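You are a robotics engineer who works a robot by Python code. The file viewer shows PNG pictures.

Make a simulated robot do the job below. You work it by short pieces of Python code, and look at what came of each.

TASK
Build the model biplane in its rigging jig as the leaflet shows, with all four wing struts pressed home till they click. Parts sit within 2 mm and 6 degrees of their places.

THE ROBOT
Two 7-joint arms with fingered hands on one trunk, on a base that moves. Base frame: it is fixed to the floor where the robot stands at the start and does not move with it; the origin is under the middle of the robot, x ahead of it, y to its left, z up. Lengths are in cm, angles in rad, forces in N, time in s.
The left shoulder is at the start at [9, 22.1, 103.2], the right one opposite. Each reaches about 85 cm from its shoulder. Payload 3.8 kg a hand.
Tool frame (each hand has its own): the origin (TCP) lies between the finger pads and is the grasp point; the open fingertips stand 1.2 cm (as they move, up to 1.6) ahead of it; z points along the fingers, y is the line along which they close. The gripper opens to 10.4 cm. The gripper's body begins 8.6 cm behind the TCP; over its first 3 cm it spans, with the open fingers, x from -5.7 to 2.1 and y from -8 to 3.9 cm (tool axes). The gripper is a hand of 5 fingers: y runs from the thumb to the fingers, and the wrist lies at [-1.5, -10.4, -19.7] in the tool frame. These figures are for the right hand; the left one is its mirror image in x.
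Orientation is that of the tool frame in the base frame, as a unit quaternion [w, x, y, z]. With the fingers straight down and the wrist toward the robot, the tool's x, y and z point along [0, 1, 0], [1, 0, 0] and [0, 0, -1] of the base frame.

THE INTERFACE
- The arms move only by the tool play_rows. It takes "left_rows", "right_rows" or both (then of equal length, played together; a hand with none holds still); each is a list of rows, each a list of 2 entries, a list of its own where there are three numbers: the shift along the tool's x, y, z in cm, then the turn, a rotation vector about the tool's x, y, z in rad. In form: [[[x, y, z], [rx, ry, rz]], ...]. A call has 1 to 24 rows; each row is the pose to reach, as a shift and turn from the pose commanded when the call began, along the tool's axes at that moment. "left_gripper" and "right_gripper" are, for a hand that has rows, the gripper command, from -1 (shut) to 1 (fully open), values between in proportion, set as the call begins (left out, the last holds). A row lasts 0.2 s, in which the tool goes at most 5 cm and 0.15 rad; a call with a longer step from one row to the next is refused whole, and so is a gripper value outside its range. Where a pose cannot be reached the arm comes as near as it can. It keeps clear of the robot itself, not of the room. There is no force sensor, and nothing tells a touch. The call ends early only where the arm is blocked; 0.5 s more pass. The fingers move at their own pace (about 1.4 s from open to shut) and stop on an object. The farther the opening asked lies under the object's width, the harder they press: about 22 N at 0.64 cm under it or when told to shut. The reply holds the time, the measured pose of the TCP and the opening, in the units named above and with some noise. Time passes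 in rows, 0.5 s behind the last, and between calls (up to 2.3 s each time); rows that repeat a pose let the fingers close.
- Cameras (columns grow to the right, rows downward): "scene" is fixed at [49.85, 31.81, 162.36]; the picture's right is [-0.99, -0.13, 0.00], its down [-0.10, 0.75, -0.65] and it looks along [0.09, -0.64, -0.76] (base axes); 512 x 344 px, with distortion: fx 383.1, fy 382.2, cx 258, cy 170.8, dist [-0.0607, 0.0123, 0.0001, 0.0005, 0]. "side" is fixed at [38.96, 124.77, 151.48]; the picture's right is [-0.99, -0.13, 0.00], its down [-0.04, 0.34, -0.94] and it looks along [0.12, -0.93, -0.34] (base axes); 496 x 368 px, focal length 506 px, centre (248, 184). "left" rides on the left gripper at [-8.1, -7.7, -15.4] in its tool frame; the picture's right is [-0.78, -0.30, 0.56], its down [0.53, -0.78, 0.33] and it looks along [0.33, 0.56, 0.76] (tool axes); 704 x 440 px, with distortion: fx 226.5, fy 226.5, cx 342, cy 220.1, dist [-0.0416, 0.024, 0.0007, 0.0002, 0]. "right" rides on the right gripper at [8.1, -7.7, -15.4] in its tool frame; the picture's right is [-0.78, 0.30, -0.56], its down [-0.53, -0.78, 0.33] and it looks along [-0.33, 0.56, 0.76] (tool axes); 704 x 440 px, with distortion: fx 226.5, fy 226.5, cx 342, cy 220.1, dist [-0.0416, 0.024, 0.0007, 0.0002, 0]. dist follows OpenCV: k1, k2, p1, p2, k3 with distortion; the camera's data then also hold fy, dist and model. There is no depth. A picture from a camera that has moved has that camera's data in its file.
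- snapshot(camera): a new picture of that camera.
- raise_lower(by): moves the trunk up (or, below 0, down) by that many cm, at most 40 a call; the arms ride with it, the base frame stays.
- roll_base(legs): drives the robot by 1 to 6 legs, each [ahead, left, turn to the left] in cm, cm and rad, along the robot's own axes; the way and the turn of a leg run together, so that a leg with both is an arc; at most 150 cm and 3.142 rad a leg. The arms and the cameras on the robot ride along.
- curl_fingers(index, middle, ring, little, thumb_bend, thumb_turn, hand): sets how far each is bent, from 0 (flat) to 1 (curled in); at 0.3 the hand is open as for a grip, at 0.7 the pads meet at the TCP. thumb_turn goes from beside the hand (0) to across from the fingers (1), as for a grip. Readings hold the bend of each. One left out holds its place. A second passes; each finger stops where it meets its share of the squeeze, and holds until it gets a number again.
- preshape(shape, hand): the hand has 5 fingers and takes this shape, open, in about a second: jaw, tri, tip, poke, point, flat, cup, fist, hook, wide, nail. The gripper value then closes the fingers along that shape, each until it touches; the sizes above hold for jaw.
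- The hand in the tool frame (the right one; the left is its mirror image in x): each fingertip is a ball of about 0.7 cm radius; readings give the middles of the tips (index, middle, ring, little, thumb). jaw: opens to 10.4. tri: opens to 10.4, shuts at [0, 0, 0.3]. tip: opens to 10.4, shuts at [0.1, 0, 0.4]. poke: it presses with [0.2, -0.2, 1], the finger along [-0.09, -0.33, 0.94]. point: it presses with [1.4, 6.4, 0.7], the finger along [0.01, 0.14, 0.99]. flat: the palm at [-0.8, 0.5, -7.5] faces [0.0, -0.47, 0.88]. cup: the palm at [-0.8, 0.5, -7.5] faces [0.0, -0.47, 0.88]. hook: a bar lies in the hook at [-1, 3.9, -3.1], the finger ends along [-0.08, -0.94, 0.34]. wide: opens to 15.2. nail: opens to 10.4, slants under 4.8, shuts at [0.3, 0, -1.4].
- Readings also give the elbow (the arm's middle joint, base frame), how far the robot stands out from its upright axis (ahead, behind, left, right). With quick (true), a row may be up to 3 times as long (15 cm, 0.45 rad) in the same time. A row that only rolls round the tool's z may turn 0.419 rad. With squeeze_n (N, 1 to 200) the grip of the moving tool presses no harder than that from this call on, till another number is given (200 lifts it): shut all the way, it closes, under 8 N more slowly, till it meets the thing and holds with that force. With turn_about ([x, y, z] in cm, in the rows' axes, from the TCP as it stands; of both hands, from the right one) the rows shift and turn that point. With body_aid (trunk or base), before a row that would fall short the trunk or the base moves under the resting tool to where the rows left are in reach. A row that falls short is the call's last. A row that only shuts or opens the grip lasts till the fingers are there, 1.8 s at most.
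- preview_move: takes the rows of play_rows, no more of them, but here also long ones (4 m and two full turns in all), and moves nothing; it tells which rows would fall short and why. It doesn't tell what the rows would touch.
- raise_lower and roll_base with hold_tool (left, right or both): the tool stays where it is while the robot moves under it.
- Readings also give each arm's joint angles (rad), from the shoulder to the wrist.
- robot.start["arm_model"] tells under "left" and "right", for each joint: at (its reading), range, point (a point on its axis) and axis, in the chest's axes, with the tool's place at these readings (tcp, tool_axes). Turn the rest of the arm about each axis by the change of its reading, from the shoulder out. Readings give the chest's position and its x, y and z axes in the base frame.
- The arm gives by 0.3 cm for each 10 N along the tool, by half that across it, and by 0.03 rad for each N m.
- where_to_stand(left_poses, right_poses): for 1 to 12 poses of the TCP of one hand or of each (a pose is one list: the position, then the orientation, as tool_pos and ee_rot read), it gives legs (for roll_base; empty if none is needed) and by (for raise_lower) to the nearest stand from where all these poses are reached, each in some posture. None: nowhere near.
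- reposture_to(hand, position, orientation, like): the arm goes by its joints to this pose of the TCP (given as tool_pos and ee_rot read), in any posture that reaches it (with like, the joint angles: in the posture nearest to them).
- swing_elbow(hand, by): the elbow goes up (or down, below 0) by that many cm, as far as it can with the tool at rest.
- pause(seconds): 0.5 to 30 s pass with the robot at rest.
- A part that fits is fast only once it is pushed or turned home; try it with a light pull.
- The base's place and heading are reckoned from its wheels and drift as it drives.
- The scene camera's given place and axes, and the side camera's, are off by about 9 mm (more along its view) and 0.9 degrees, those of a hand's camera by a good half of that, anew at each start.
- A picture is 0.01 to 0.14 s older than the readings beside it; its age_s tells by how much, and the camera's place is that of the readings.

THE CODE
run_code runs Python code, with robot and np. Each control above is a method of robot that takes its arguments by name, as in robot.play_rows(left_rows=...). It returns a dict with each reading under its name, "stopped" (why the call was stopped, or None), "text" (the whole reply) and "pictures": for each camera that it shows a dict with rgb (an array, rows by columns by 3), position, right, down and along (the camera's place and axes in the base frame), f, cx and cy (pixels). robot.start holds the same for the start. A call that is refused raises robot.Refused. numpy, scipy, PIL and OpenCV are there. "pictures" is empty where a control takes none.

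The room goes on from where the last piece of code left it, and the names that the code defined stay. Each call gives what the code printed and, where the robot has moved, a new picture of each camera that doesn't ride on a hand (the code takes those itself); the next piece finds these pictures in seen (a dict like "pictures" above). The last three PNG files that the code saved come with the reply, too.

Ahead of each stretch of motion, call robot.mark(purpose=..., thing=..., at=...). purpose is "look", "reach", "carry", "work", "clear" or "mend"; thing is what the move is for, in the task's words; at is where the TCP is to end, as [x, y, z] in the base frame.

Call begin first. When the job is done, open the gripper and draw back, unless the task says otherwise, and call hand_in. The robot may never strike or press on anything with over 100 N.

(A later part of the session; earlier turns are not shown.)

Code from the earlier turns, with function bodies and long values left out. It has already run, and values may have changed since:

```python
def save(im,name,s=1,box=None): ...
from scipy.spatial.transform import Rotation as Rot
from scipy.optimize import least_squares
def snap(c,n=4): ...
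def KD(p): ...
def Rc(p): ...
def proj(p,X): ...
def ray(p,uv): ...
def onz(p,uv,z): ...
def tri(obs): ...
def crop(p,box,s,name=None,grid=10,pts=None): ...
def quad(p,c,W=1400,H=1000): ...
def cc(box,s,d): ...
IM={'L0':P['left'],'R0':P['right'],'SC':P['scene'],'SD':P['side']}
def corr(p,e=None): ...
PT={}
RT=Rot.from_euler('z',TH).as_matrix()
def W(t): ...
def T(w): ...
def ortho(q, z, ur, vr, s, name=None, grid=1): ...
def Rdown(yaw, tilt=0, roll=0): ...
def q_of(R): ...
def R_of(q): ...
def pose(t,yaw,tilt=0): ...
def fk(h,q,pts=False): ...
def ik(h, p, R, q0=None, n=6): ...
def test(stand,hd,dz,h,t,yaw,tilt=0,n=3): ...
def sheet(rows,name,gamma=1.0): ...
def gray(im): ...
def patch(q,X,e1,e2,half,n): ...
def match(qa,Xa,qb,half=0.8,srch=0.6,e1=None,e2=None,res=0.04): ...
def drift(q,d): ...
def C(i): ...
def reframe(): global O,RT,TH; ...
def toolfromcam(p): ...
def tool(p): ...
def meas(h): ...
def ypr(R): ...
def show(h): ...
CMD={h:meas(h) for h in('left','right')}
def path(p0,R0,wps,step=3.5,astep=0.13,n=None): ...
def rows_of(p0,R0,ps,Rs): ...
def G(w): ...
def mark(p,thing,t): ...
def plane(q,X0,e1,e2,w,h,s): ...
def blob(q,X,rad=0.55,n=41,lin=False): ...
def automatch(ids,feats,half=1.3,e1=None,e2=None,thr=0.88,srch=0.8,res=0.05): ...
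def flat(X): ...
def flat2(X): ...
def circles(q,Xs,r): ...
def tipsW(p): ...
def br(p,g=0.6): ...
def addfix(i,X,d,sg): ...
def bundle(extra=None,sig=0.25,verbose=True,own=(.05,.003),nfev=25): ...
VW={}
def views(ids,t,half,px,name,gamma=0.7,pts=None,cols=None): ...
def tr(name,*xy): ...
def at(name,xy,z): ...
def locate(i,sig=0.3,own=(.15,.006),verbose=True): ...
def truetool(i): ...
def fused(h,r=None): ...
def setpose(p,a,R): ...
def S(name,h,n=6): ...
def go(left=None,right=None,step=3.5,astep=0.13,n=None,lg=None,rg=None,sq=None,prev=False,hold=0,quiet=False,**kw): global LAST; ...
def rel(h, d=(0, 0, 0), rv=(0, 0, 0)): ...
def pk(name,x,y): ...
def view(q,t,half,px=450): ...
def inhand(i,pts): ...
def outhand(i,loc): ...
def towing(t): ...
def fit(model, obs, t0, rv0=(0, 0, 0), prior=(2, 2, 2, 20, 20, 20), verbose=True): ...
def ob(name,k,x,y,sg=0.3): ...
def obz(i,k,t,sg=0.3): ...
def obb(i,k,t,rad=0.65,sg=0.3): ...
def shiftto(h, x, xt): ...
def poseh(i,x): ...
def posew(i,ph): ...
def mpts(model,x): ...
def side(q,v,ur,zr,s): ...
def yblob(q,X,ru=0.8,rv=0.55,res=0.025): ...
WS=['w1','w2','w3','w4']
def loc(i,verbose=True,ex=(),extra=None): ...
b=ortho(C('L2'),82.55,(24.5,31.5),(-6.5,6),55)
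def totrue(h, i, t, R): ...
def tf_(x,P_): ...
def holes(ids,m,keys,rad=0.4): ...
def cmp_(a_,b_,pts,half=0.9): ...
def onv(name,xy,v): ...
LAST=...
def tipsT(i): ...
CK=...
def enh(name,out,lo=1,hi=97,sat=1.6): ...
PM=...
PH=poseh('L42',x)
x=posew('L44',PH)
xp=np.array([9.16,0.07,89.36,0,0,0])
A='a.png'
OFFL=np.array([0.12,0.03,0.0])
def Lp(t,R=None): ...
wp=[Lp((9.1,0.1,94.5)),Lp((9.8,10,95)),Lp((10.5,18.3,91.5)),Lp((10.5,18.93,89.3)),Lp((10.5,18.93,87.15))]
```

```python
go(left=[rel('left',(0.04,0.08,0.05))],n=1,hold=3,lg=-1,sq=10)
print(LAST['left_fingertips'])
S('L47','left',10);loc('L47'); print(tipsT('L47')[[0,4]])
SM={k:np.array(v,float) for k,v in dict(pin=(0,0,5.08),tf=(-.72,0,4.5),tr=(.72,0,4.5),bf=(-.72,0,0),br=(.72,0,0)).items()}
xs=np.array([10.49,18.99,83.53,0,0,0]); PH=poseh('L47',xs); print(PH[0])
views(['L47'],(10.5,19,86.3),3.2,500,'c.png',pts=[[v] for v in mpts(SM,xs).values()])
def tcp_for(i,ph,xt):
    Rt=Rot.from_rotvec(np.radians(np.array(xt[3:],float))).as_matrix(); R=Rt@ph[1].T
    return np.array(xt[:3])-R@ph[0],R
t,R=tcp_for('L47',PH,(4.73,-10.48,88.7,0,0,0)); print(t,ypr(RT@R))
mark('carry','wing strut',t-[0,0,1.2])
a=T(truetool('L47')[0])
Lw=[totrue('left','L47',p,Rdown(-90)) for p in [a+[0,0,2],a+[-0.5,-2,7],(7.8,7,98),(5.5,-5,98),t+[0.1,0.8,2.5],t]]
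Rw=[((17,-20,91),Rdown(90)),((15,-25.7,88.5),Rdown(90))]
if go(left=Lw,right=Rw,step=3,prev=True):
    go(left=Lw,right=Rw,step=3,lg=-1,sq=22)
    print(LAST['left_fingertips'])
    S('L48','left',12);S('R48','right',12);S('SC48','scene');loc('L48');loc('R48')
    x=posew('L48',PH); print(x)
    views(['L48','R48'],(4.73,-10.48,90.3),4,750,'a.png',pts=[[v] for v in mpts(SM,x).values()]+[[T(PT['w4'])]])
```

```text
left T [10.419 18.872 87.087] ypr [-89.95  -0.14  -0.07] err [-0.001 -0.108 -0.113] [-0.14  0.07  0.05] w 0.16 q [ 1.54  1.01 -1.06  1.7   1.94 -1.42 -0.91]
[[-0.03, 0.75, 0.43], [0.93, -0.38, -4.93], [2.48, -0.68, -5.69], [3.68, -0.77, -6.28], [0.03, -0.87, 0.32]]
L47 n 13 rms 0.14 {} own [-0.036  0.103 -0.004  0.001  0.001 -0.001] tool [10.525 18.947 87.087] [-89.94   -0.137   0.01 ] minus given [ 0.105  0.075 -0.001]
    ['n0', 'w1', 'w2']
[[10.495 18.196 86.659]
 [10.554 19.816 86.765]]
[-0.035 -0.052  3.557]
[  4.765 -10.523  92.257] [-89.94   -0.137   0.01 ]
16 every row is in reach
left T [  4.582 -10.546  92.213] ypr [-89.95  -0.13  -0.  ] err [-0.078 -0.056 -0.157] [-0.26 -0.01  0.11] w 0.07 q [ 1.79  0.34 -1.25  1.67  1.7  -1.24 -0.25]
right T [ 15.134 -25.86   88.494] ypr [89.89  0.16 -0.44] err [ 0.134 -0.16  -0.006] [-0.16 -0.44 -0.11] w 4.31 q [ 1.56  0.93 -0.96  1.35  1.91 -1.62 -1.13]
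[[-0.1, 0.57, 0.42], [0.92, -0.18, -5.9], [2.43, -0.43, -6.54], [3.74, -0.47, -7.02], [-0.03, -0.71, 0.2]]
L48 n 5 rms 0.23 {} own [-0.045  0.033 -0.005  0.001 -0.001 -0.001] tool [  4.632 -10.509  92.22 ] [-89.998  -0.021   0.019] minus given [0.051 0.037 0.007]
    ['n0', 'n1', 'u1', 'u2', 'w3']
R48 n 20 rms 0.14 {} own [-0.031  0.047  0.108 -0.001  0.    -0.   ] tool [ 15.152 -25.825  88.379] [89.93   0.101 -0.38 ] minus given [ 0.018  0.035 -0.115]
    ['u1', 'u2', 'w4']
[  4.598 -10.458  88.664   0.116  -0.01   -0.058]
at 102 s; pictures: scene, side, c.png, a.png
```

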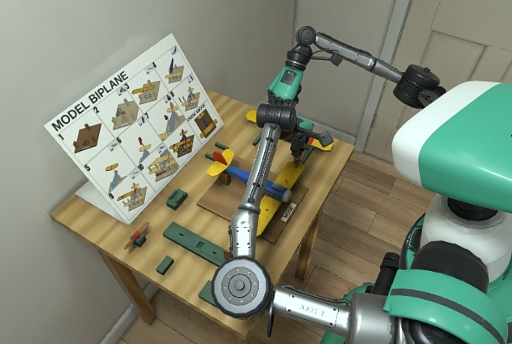

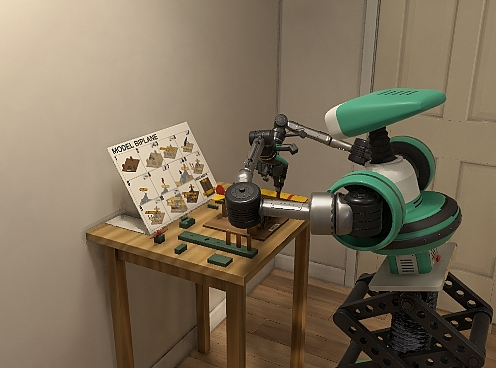

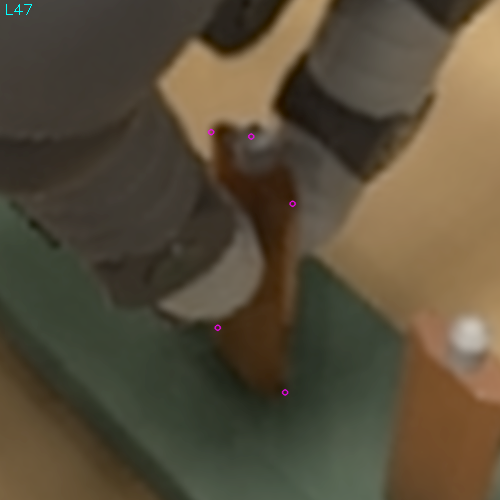

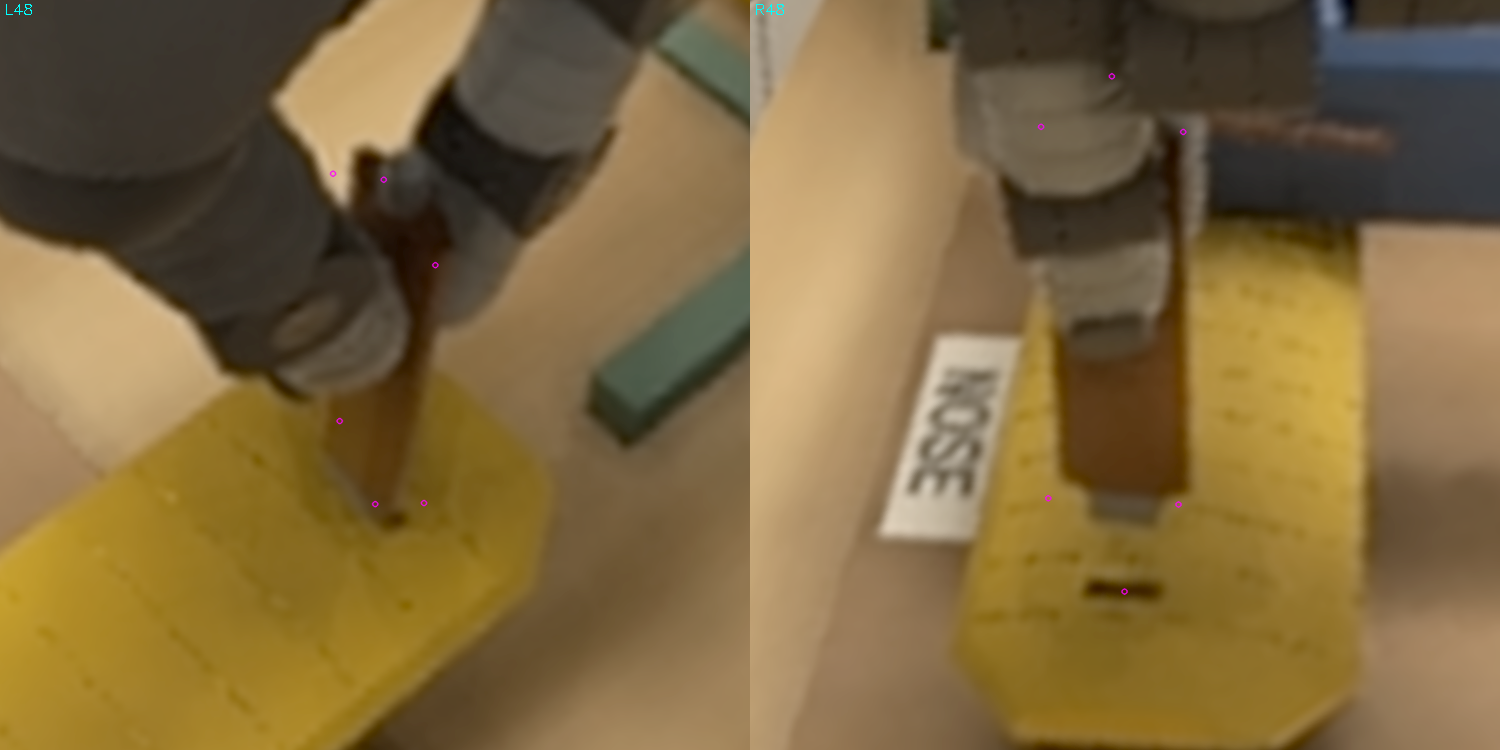

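```python
for i,h in[('L48','left'),('R48','right')]: IM[i]['rgb']=snap(h,24)['rgb']
views(['L48','R48'],(4.7,-10.4,88.4),1.5,600,'a.png',gamma=0.6); enh('a.png','a.png',lo=0.5,hi=99,sat=1.3)
views(['L48','R48'],(4.6,-10.8,93.0),1.5,600,'b.png',gamma=0.6); enh('b.png','b.png',lo=0.5,hi=85,sat=1.3)
S('SD48','side',10);views(['SC48','SD48'],(4.7,-10.4,90.5),4,400,'c.png')
```

```text
at 102 s; pictures: a.png, b.png, c.png
```

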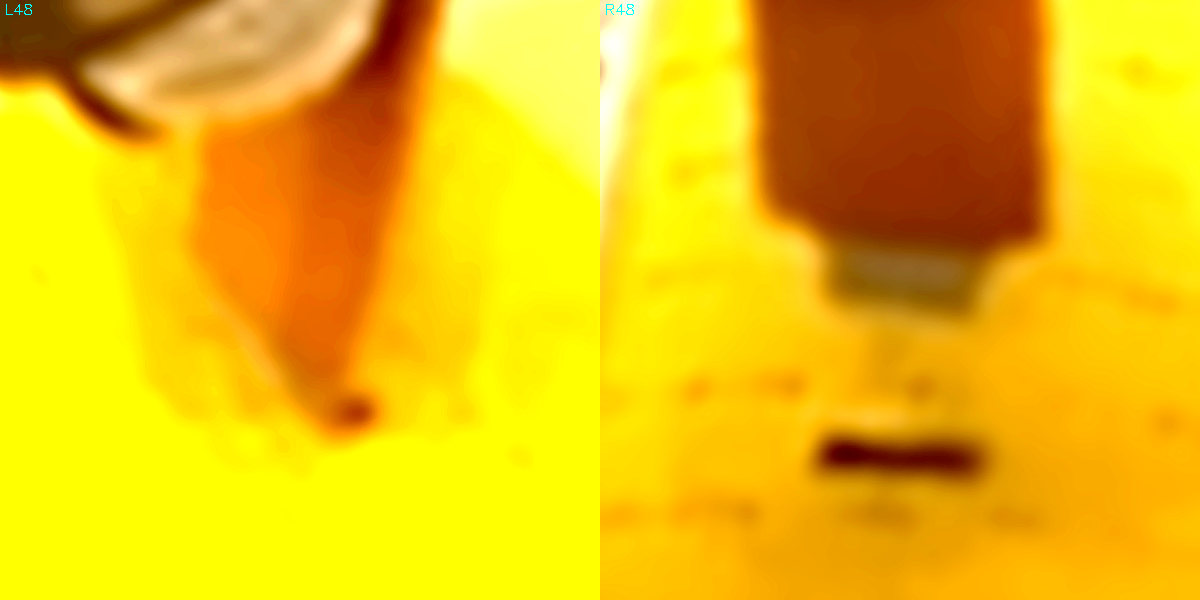

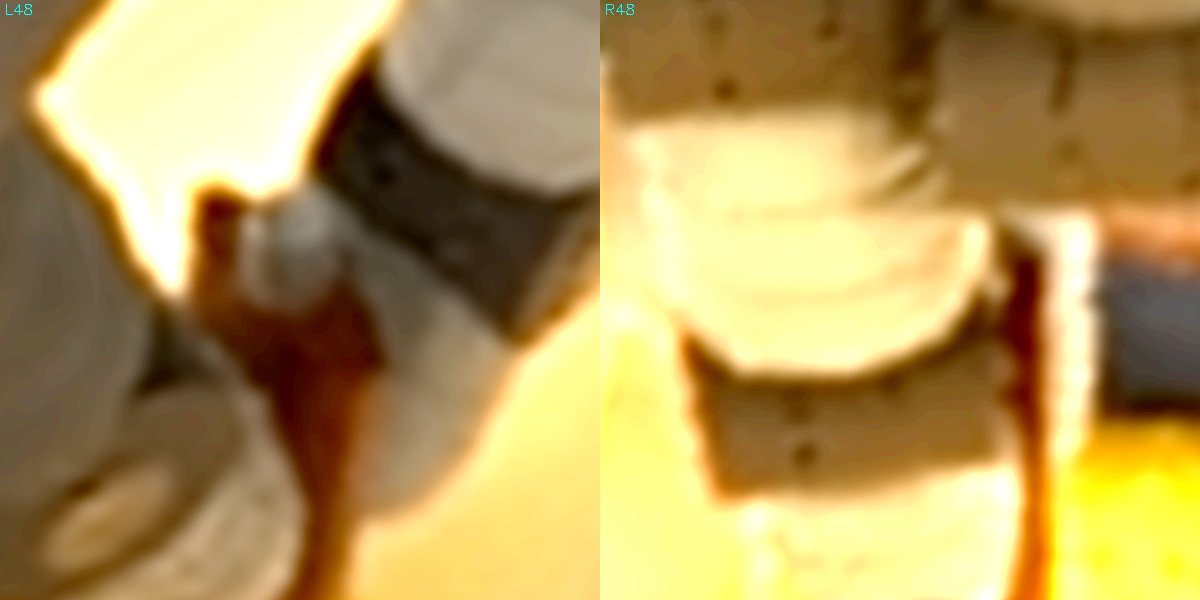

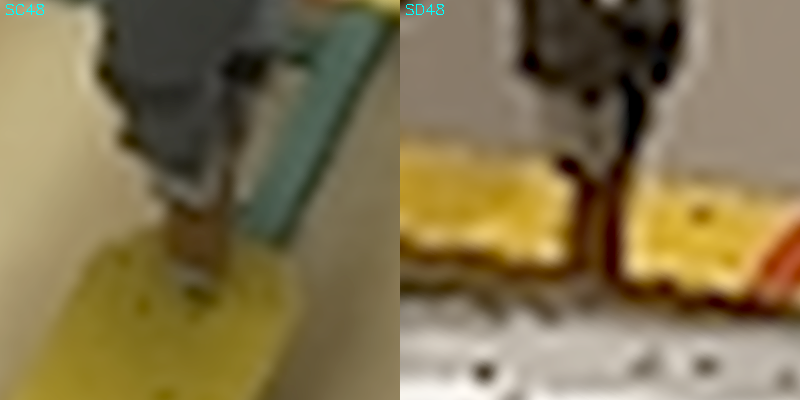

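```python
A='a.png';B='b.png'
SM.update(nF=np.array([-.37,-.14,-.5]),nR=np.array([.37,-.14,-.5]),lF=np.array([-.37,.14,-.5]),lR=np.array([.37,.14,-.5]))
SEC=np.array([(-.72,.06),(-.3,.27),(.3,.27),(.72,.06),(.72,-.06),(.3,-.27),(-.3,-.27),(-.72,-.06),(-.72,.06)])
SW=[np.c_[SEC,np.zeros(9)],np.c_[SEC,np.full(9,4.5)],np.array([SM[k] for k in['nF','nR','lR','lF','nF']]),np.array([SM['bf'],SM['tf']]),np.array([SM['br'],SM['tr']]),np.array([SM['pin']])]
obs=[ob(A,'br',192,245,.5),ob(A,'bf',343,372,.5),ob(A,'br',1046,232),ob(A,'bf',762,203),ob(A,'nF',828,300),ob(A,'nR',972,317),ob(B,'pin',292,235),ob(B,'tr',208,192),ob(B,'tf',380,365),ob(B,'tr',1030,235,.6)]
x=fit(SM,obs,x[:3],prior=(.5,.5,.2,15,10,10))
views(['L48','R48'],(4.73,-10.48,90.5),3.6,700,'c.png',pts=[tf_(x,w) for w in SW]+[[T(PT['w4'])]],gamma=0.6)
print('slot by R48',T(onz(C('R48'),yblob(C('R48'),PT['w4']),87.47)))
```

```text
br le [-3.2 -0.5] bf le [ 1.27 -0.33] br ri [ 0.11 -0.3 ] bf ri [-0.03 -0.04] nF ri [-0.02  0.15] nR ri [ 0.13 -0.04] pin le [-1.45 -1.11] tr le [0.1  0.52] tf le [0.96 0.28] tr ri [-0.38  1.34] 
pose [  4.693 -10.187  88.773   6.471  -1.415  -5.179] sd [0.015 0.036 0.029 0.713 0.501 1.522]
slot by R48 [[  4.722 -10.468  87.47 ]]
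at 102 s; pictures: c.png
```

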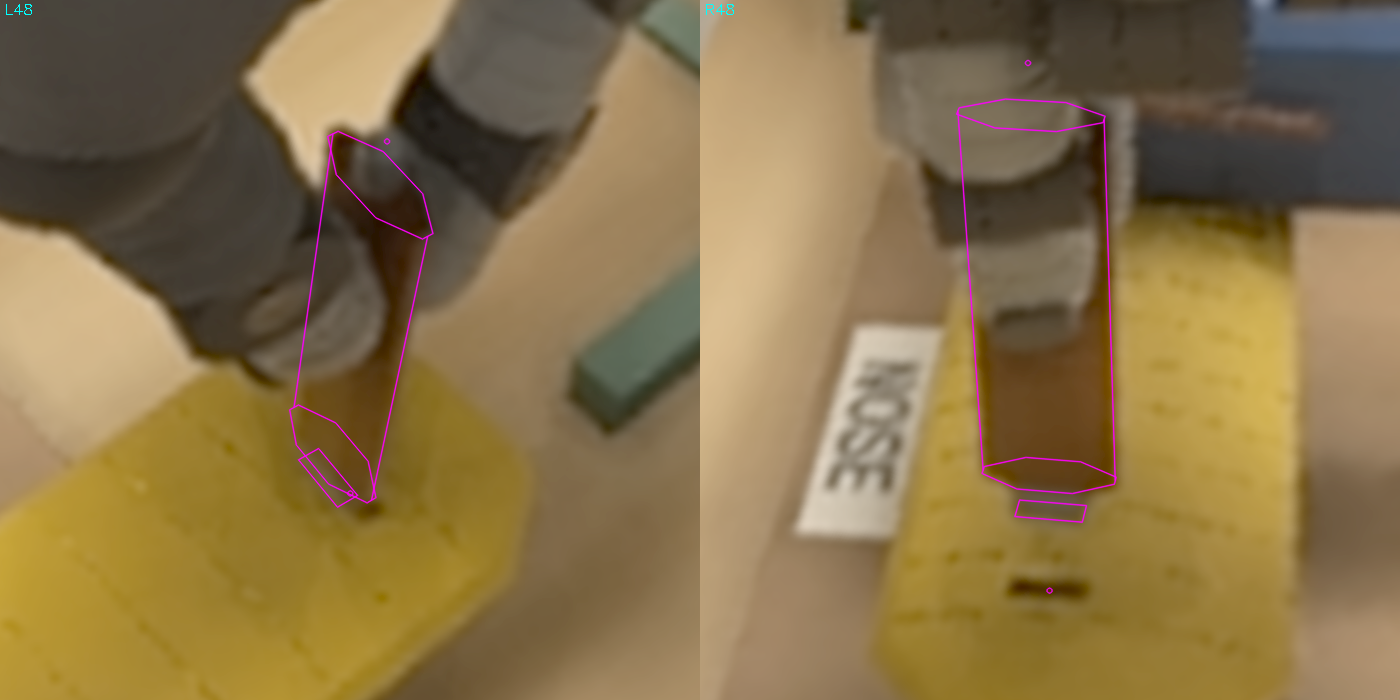

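```python
ims=[]
for i,u in [('L39',7.0),('L31',10.5),('L46',3.5),('R11',3.5),('L46',7.0),('L40',7.0)]:
    o=ortho(C(i),88.03,(u-1.2,u+1.2),(18,20),125,grid=0.5); ims.append(o)
sheet([ims],'a.png',0.7)
ims=[ortho(C(i),83.55,(9.3,11.7),(18,20),125,grid=0.5) for i in['SC48','R48']]
sheet([ims],'b.png',0.7)
views(['L47','L48'],(0,0,0),1,10,'c.png')
a=crop(br(IM['L47'],0.55),(330,235,385,295),12,None,0);b=crop(br(IM['L48'],0.55),(330,235,385,295),12,None,0); sheet([[a,b]],'c.png')
```

```text
Traceback (most recent call last):
  File "code83", line 5, in <module>
    sheet([ims],'a.png',0.7)
    ~~~~~^^^^^^^^^^^^^^^^^^^
  File "code9", line 13, in sheet
    im=np.vstack([np.hstack([v['rgb'] if isinstance(v,dict) else v for v in r]) for r in rows])
                  ~~~~~~~~~^^^^^^^^^^^^^^^^^^^^^^^^^^^^^^^^^^^^^^^^^^^^^^^^^^^^
ValueError: all the input array dimensions except for the concatenation axis must match exactly, but along dimension 0, the array at index 0 has size 299 and the array at index 2 has size 300
at 102 s; pictures: none, as the robot has not moved
```

```python
ims=[]
for i,u in [('L39',7.0),('L31',10.5),('L46',3.5),('R11',3.5),('L46',7.0),('L40',7.0)]:
    o=ortho(C(i),88.03,(u-1.25,u+1.25),(18,20),120,grid=0.5); ims.append(o[:298,:238])
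sheet([ims],'a.png',0.7)
a=crop(br(IM['L47'],0.55),(330,235,385,295),12,None,0);b=crop(br(IM['L48'],0.55),(330,235,385,295),12,None,0); sheet([[a,b]],'c.png')
```

```text
at 102 s; pictures: a.png, c.png
```

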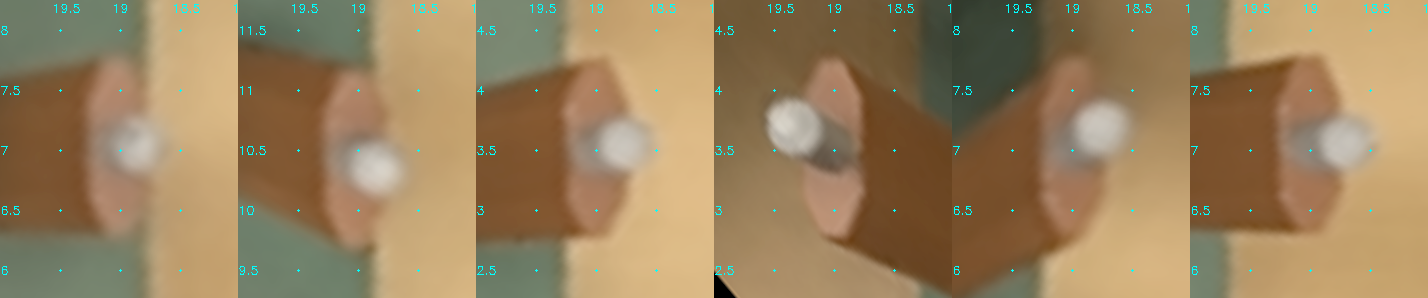

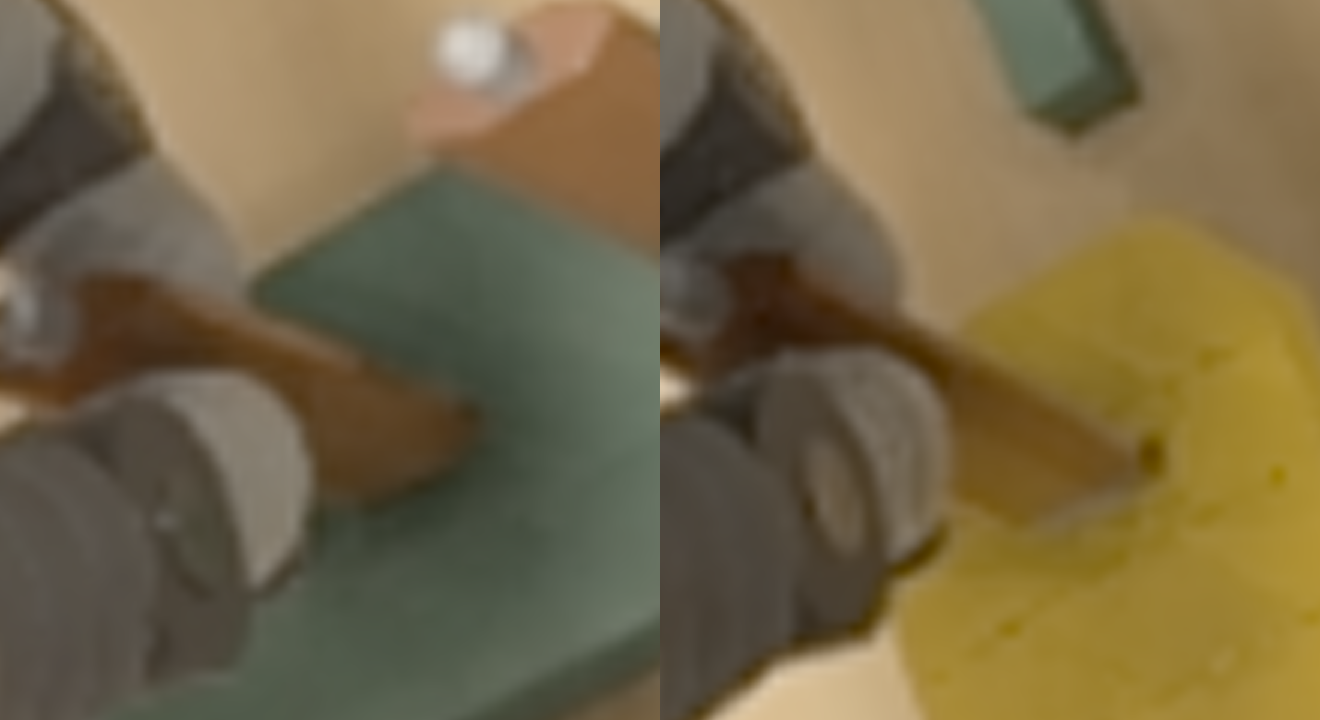

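```python
SEC=np.array([(-.75,.08),(-.33,.25),(.33,.25),(.75,.08),(.75,-.08),(.33,-.25),(-.33,-.25),(-.75,-.08),(-.75,.08)])
HULL={'body':np.r_[np.c_[SEC,np.zeros(9)],np.c_[SEC,np.full(9,4.5)]],'ten':np.array([(a,b,c) for a in(-.38,.38) for b in(-.14,.14) for c in(0,-.5)])}
def hull2d(q,x,P_):
    uv=proj(q,W(tf_(x,P_))); from scipy.spatial import ConvexHull
    h=ConvexHull(uv); return uv[h.vertices],h.equations
def fit2(model,obs,sil,x0,prior,verbose=True):
    x0=np.array(x0,float)
    def f(x,rep=False):
        R=Rot.from_rotvec(np.radians(x[3:])).as_matrix(); r=[]
        for k,q,uv,sg in obs:
            d=proj(q,W(x[:3]+R@model[k]))[0]-uv; r+=list(d/sg)
            if rep: print(k,q['cam'][:2],d.round(2),end=' ')
        for k,q,uvs,sg in sil:
            E=hull2d(q,x,HULL[k])[1]; d=(uvs@E[:,:2].T+E[:,2]).max(1); r+=list(d/sg)
            if rep: print(k,q['cam'][:2],d.round(1),end=' ')
        return np.r_[r,(x-x0)/np.array(prior)]
    s=least_squares(f,x0,loss='soft_l1',f_scale=1.5,x_scale=[.1,.1,.1,2,2,2],diff_step=None)
    if verbose: f(s.x,True); print(); print('pose',s.x,'sd',np.sqrt(np.diag(np.linalg.inv(s.jac.T@s.jac))))
    return s.x
def sl(name,k,pts,sg=0.3):
    r=[pk(name,*p) for p in pts]; return (k,r[0][0],np.array([a[1] for a in r]),sg)
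def hullsegs(i,x,keys):
    q=C(i); out=[]
    for k in keys:
        P_=tf_(x,HULL[k]); uv=proj(q,W(P_)); from scipy.spatial import ConvexHull
        v=ConvexHull(uv).vertices; out.append(P_[np.r_[v,v[0]]])
    return out
def views2(ids,t,half,px,name,x,keys,pts=(),gamma=0.6):
    vs=[]
    for i in ids:
        views([i],t,half,px,name,gamma=gamma,pts=hullsegs(i,x,keys)+list(pts)); vs+=VW[name][1]
    sheet([vs],name); VW[name]=(ids,vs,px,len(ids))
sil=[sl(A,'body',[(203,150),(190,240),(438,50),(400,190),(350,362)]),sl(B,'body',[(192,205),(190,280),(215,185),(384,365),(352,480),(345,590)]),
sl(A,'body',[(757,30),(758,190),(800,226),(1020,248),(1050,30),(1050,225)]),sl(B,'body',[(1045,300),(1050,560)]),sl(A,'ten',[(826,275),(840,303),(900,310),(965,319),(982,280)]),sl(A,'ten',[(228,330),(275,392)],.5)]
x=fit2(SM,[ob(B,'pin',292,228,.5)],sil,(4.69,-10.2,88.7,6,0,-3),(.5,.5,.15,15,10,10))
views2(['L48','R48'],(4.73,-10.48,90.7),3.4,700,'c.png',x,['body','ten'],[[T(PT['w4'])],[mpts(SM,x)['pin']]])
```

```text
pin le [-0.87 -0.59] body le [-0.8  0.2  0.4 -0.1 -0.8] body le [ 0.2 -0.2  0.   0.7 -0.6  0.2] body ri [-0.7 -0.1  0.1 -0.2  0.2 -0.2] body ri [ 0.2 -0.1] ten ri [ 0.1  0.1 -0.  -0.1 -0.3] ten le [ 0.  -0.4] 
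pose [  4.707 -10.217  88.782   5.764  -1.368 -13.034] sd [0.015 0.023 0.021 0.491 0.396 1.103]
at 102 s; pictures: c.png
```

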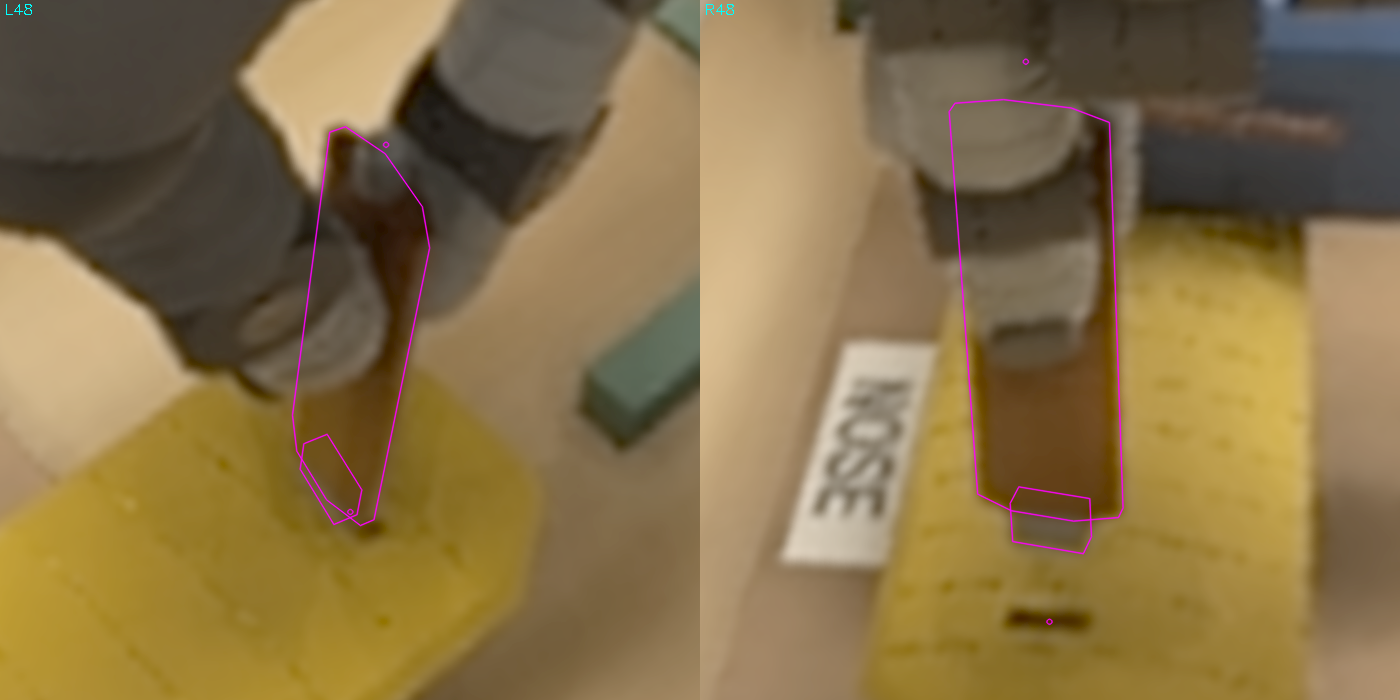

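```python
PH=poseh('L48',x)
wp=[shiftto('left',x,(4.725,-10.475,88.25,0,0,0))]
if go(left=wp,n=4,prev=True):
    go(left=wp,n=4)
    S('L49','left',20);S('R49','right',20);loc('L49',ex=('w4',));loc('R49',ex=('w4',))
    x=posew('L49',PH); print(x,LAST['left_fingertips'][0],LAST['left_fingertips'][4])
    views2(['L49','R49'],(4.73,-10.48,90.3),3.4,700,'c.png',x,['body','ten'],[[T(PT['w4'])],[mpts(SM,x)['pin']]])
    views(['L49','R49'],(4.72,-10.47,88.1),1.5,600,'a.png',gamma=0.6)
```

```text
4 every row is in reach
left T [  4.708 -10.473  91.835] ypr [-77.13  -5.59  -2.15] err [-0.076 -0.089 -0.012] [-0.2   0.09 -0.22] w 0.07 q [ 1.75  0.44 -1.25  1.81  1.56 -1.11  0.02]
L49 n 4 rms 0.16 {} own [-0.051  0.057 -0.027  0.001 -0.    -0.001] tool [  4.764 -10.391  91.851] [-77.141  -5.513  -2.105] minus given [0.056 0.082 0.016]
    ['n1', 'u1', 'u2', 'w3']
R49 n 19 rms 0.12 {} own [-0.024  0.051  0.098 -0.001  0.    -0.001] tool [ 15.147 -25.804  88.397] [89.93   0.126 -0.386] minus given [ 0.026  0.022 -0.106]
    ['u1', 'u2']
[  4.722 -10.44   88.399   0.04    0.12   -0.297] [-0.1, 0.57, 0.42] [-0.03, -0.71, 0.2]
at 104 s; pictures: scene, side, c.png, a.png
```

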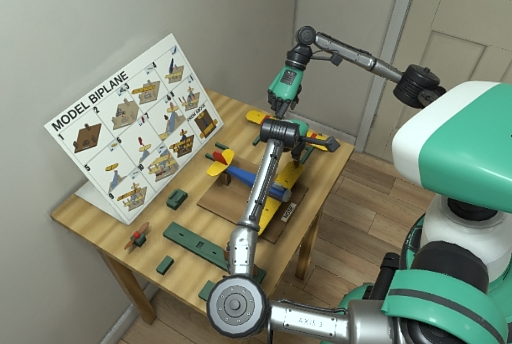

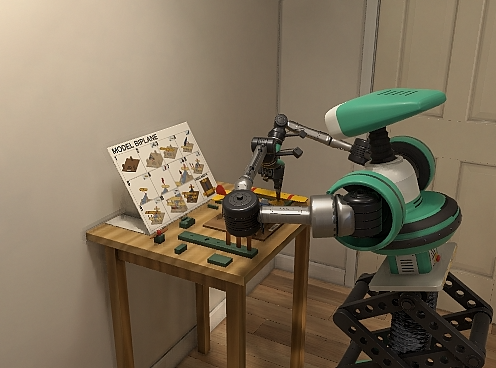

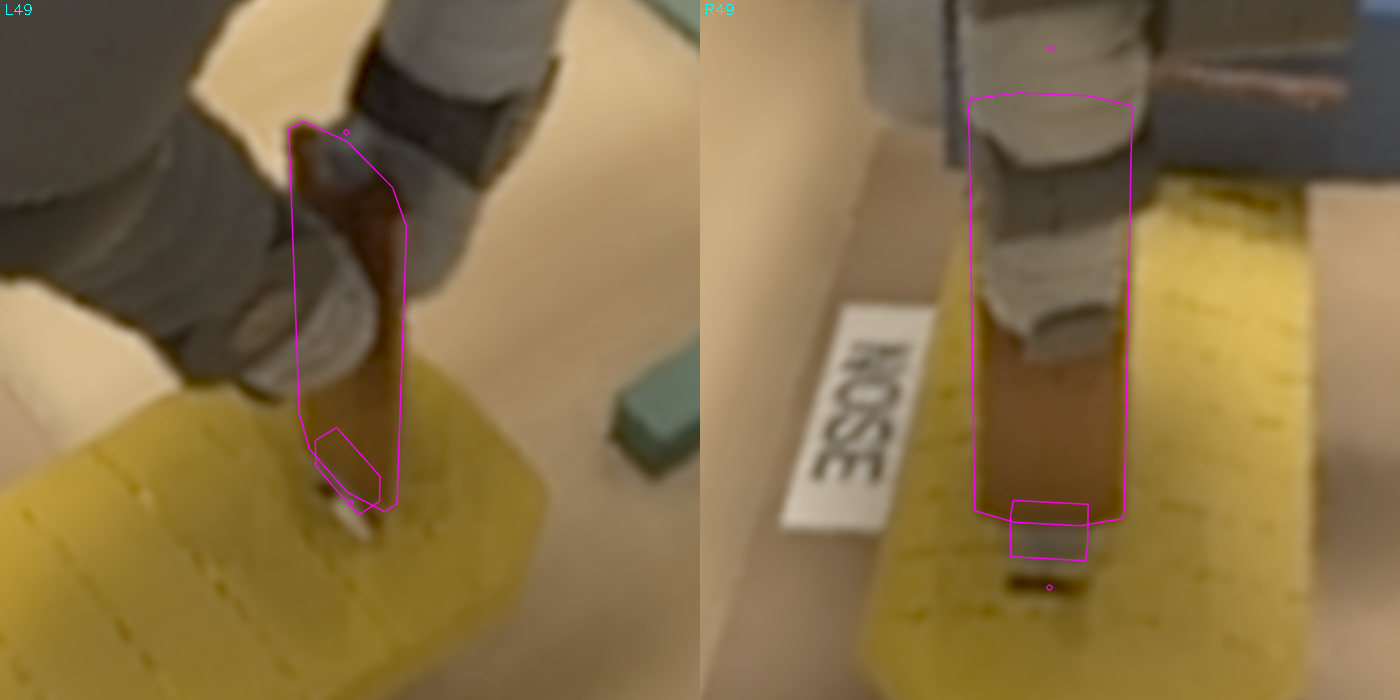

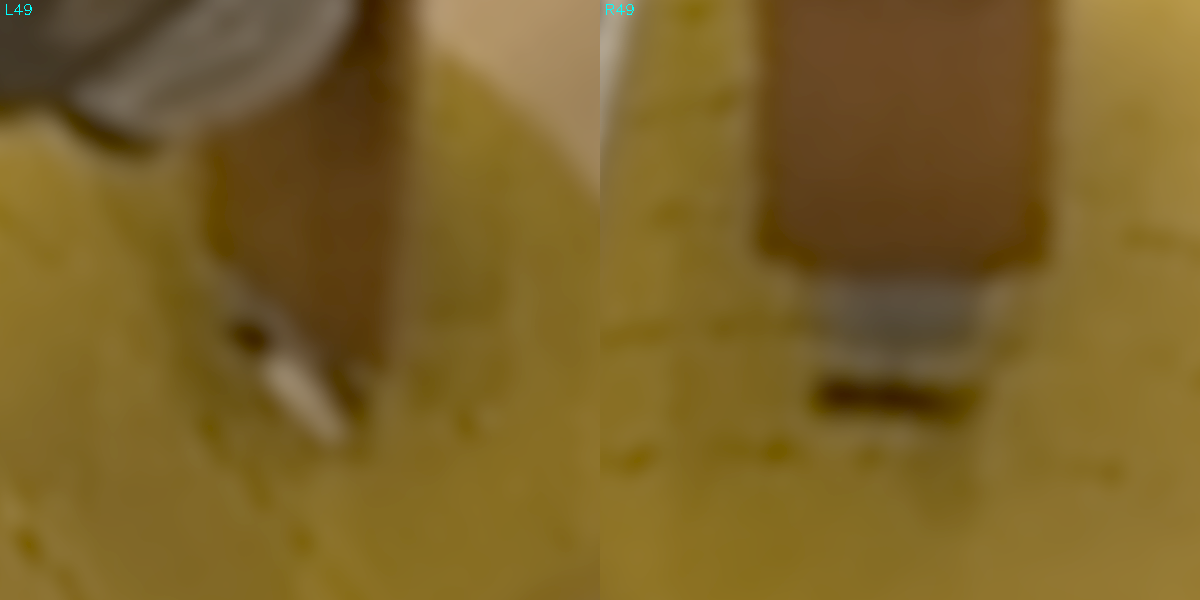

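```python
go(left=[rel('left',(0,-0.03,-0.35))],n=2)
S('L50','left',16);S('R50','right',16);loc('L50',ex=('w4',));loc('R50',0,ex=('w4',))
x=posew('L50',PH); print(x)
SL=lambda k: T(PT[k])+np.array([(-.43,-.18,0),(.43,-.18,0),(.43,.18,0),(-.43,.18,0),(-.43,-.18,0)])
views2(['L50','R50'],(4.72,-10.47,88.1),1.5,500,'c.png',x,['body','ten'],[SL('w4')])
views(['L50','R50'],(4.72,-10.47,88.1),1.5,500,'a.png',gamma=0.6)
```

```text
left T [  4.706 -10.531  91.442] ypr [-77.12  -5.59  -2.16] err [-0.079 -0.117 -0.056] [-0.19  0.1  -0.21] w 0.01 q [ 1.74  0.44 -1.26  1.81  1.56 -1.11  0.02]
L50 n 4 rms 0.21 {} own [-0.046  0.069 -0.006  0.002 -0.001 -0.001] tool [  4.769 -10.436  91.427] [-77.134  -5.453  -2.109] minus given [ 0.063  0.094 -0.015]
    ['n1', 'u1', 'u2', 'w3']
[  4.725 -10.482  87.976   0.098   0.137  -0.291]
at 105 s; pictures: scene, side, c.png, a.png
```

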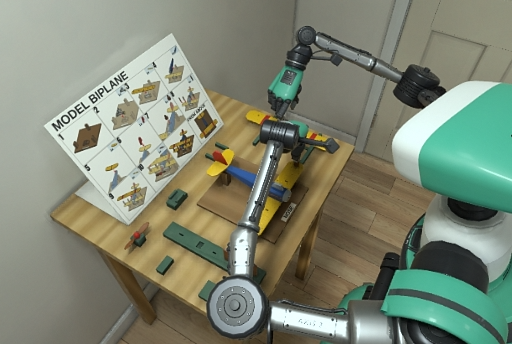

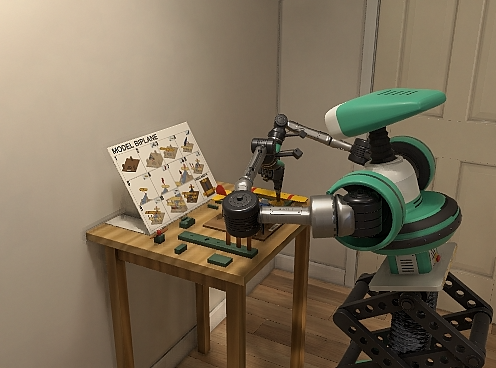

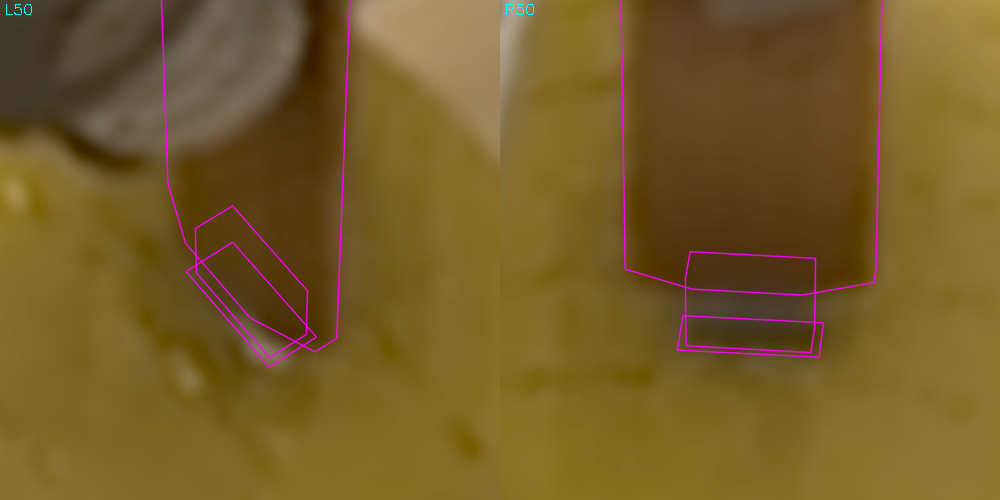

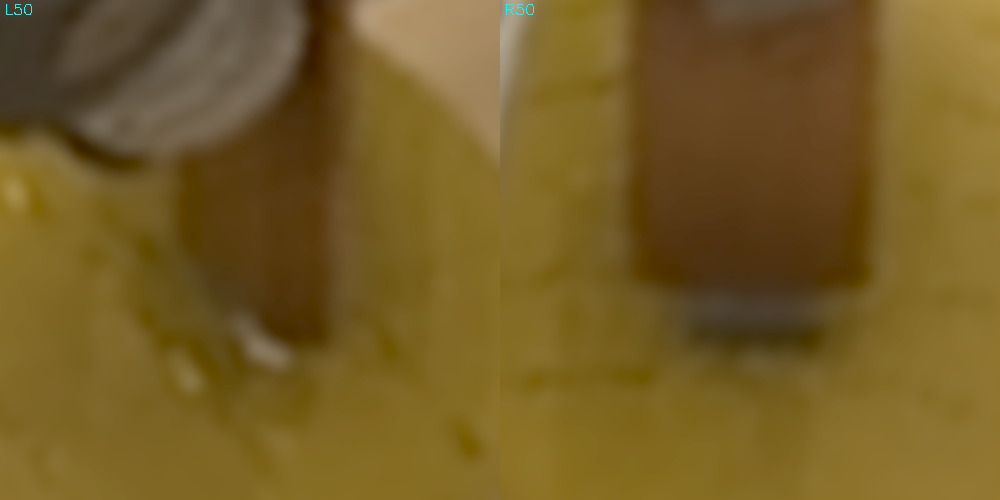

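```python
mark('work','wing strut',T(CMD['left'][0])-[0,0,0.8])
go(left=[rel('left',(0,0,-0.5))],n=3)
print(LAST['left_fingertips'][0],LAST['left_fingertips'][4])
S('L51','left',12);S('R51','right',12);S('SC51','scene');loc('L51',ex=WS);loc('R51',0,ex=WS)
x=posew('L51',PH); print(x)
MODEL=[(4.73,10.49,87.47),(4.73,5,87.47),(4.73,-5,87.47),(4.7,0,91.97),(9.15,0,91.8),(3.5,-12.5,87.3),(19,-4,90.3)]
cmp_('R50','R51',MODEL)
views2(['L51','R51'],(4.72,-10.47,89.5),3.4,600,'c.png',x,['body'],[SL('w4')])
views(['L51','R51'],(4.72,-10.47,88.1),1.5,500,'a.png',gamma=0.6)
```

```text
left T [  4.843 -10.515  91.07 ] ypr [-77.12  -5.66  -2.11] err [ 0.058 -0.102  0.072] [-0.26  0.03 -0.21] w 0.01 q [ 1.74  0.44 -1.26  1.81  1.55 -1.1   0.02]
[-0.1, 0.57, 0.42] [-0.03, -0.71, 0.2]
L51 n 3 rms 0.06 {} own [-0.016  0.086 -0.024  0.001 -0.    -0.001] tool [  4.88  -10.408  91.05 ] [-77.151  -5.568  -2.054] minus given [ 0.037  0.107 -0.019]
    ['n1', 'u1', 'u2']
[  4.841 -10.46   87.599  -0.002   0.058  -0.302]
R50 R51 (3.5, -12.5, 87.3) [ 0.06  -0.003] 0.99
R50 R51 (19, -4, 90.3) [-0.003  0.008] 1.0
at 105 s; pictures: scene, side, c.png, a.png
```

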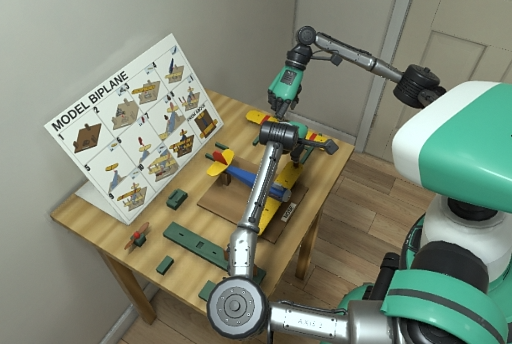

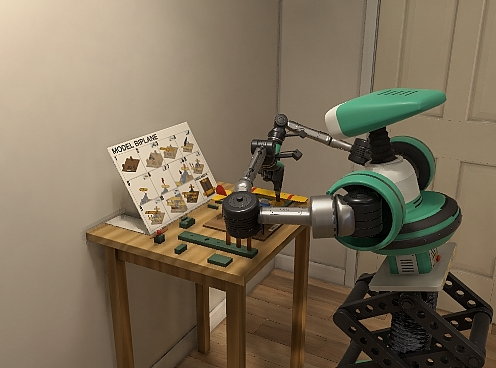

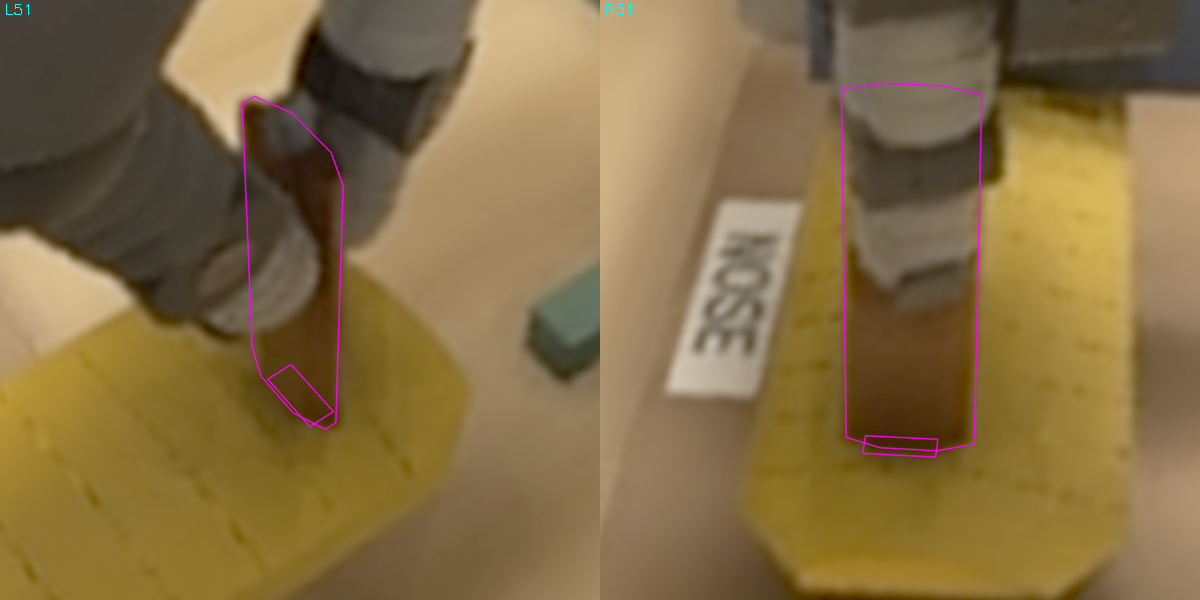

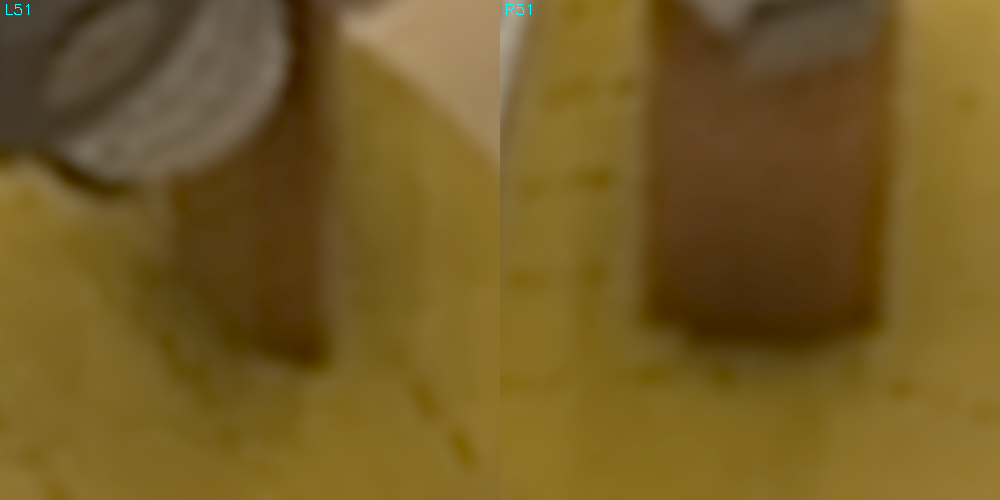

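```python
go(left=[rel('left',(-0.09,0,-0.3))],n=2)
print(LAST['left_fingertips'][0],LAST['left_fingertips'][4])
S('L52','left',12);S('R52','right',12);S('SC52','scene');loc('L52',ex=WS);loc('R52',0,ex=WS)
x=posew('L52',PH); print(x)
MODEL=[(3.5,-12.5,87.3),(6.2,-12.5,87.3),(19,-4,90.3),(21,0,93.7),(9.15,0,91.8),(1.8,-1,89.5),(7,-1.4,87.5)]
cmp_('R50','R52',MODEL)
cmp_('SC48','SC52',[(4.73,10.49,87.47),(3.5,12.5,87.3),(6.2,12.5,87.3),(1.6,0,89)])
views2(['L52','R52'],(4.72,-10.47,89.5),3.4,600,'c.png',x,['body'],[SL('w4')])
views(['R51','R52'],(4.72,-10.47,88.1),1.5,500,'a.png',gamma=0.6)
```

```text
left T [  4.575 -10.557  90.833] ypr [-77.15  -5.78  -2.05] err [-0.12  -0.144  0.136] [-0.36 -0.05 -0.23] w 0.01 q [ 1.74  0.44 -1.26  1.82  1.54 -1.1   0.03]
[-0.1, 0.57, 0.42] [-0.03, -0.71, 0.2]
L52 n 3 rms 0.06 {} own [-0.072  0.07   0.005  0.001  0.001 -0.001] tool [  4.682 -10.487  90.844] [-77.153  -5.732  -1.953] minus given [0.107 0.07  0.011]
    ['n1', 'u1', 'u2']
[  4.651 -10.547  87.393  -0.14   -0.077  -0.294]
R50 R52 (3.5, -12.5, 87.3) [ 0.044 -0.178] 0.99
R50 R52 (6.2, -12.5, 87.3) [ 0.052 -0.184] 0.99
R50 R52 (19, -4, 90.3) [-0.043 -0.28 ] 0.97
R50 R52 (21, 0, 93.7) [ 0.137 -0.362] 0.99
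R50 R52 (1.8, -1, 89.5) [ 0.016 -0.048] 0.94
SC48 SC52 (1.6, 0, 89) [-0.028  0.011] 0.92
at 106 s; pictures: scene, side, c.png, a.png
```

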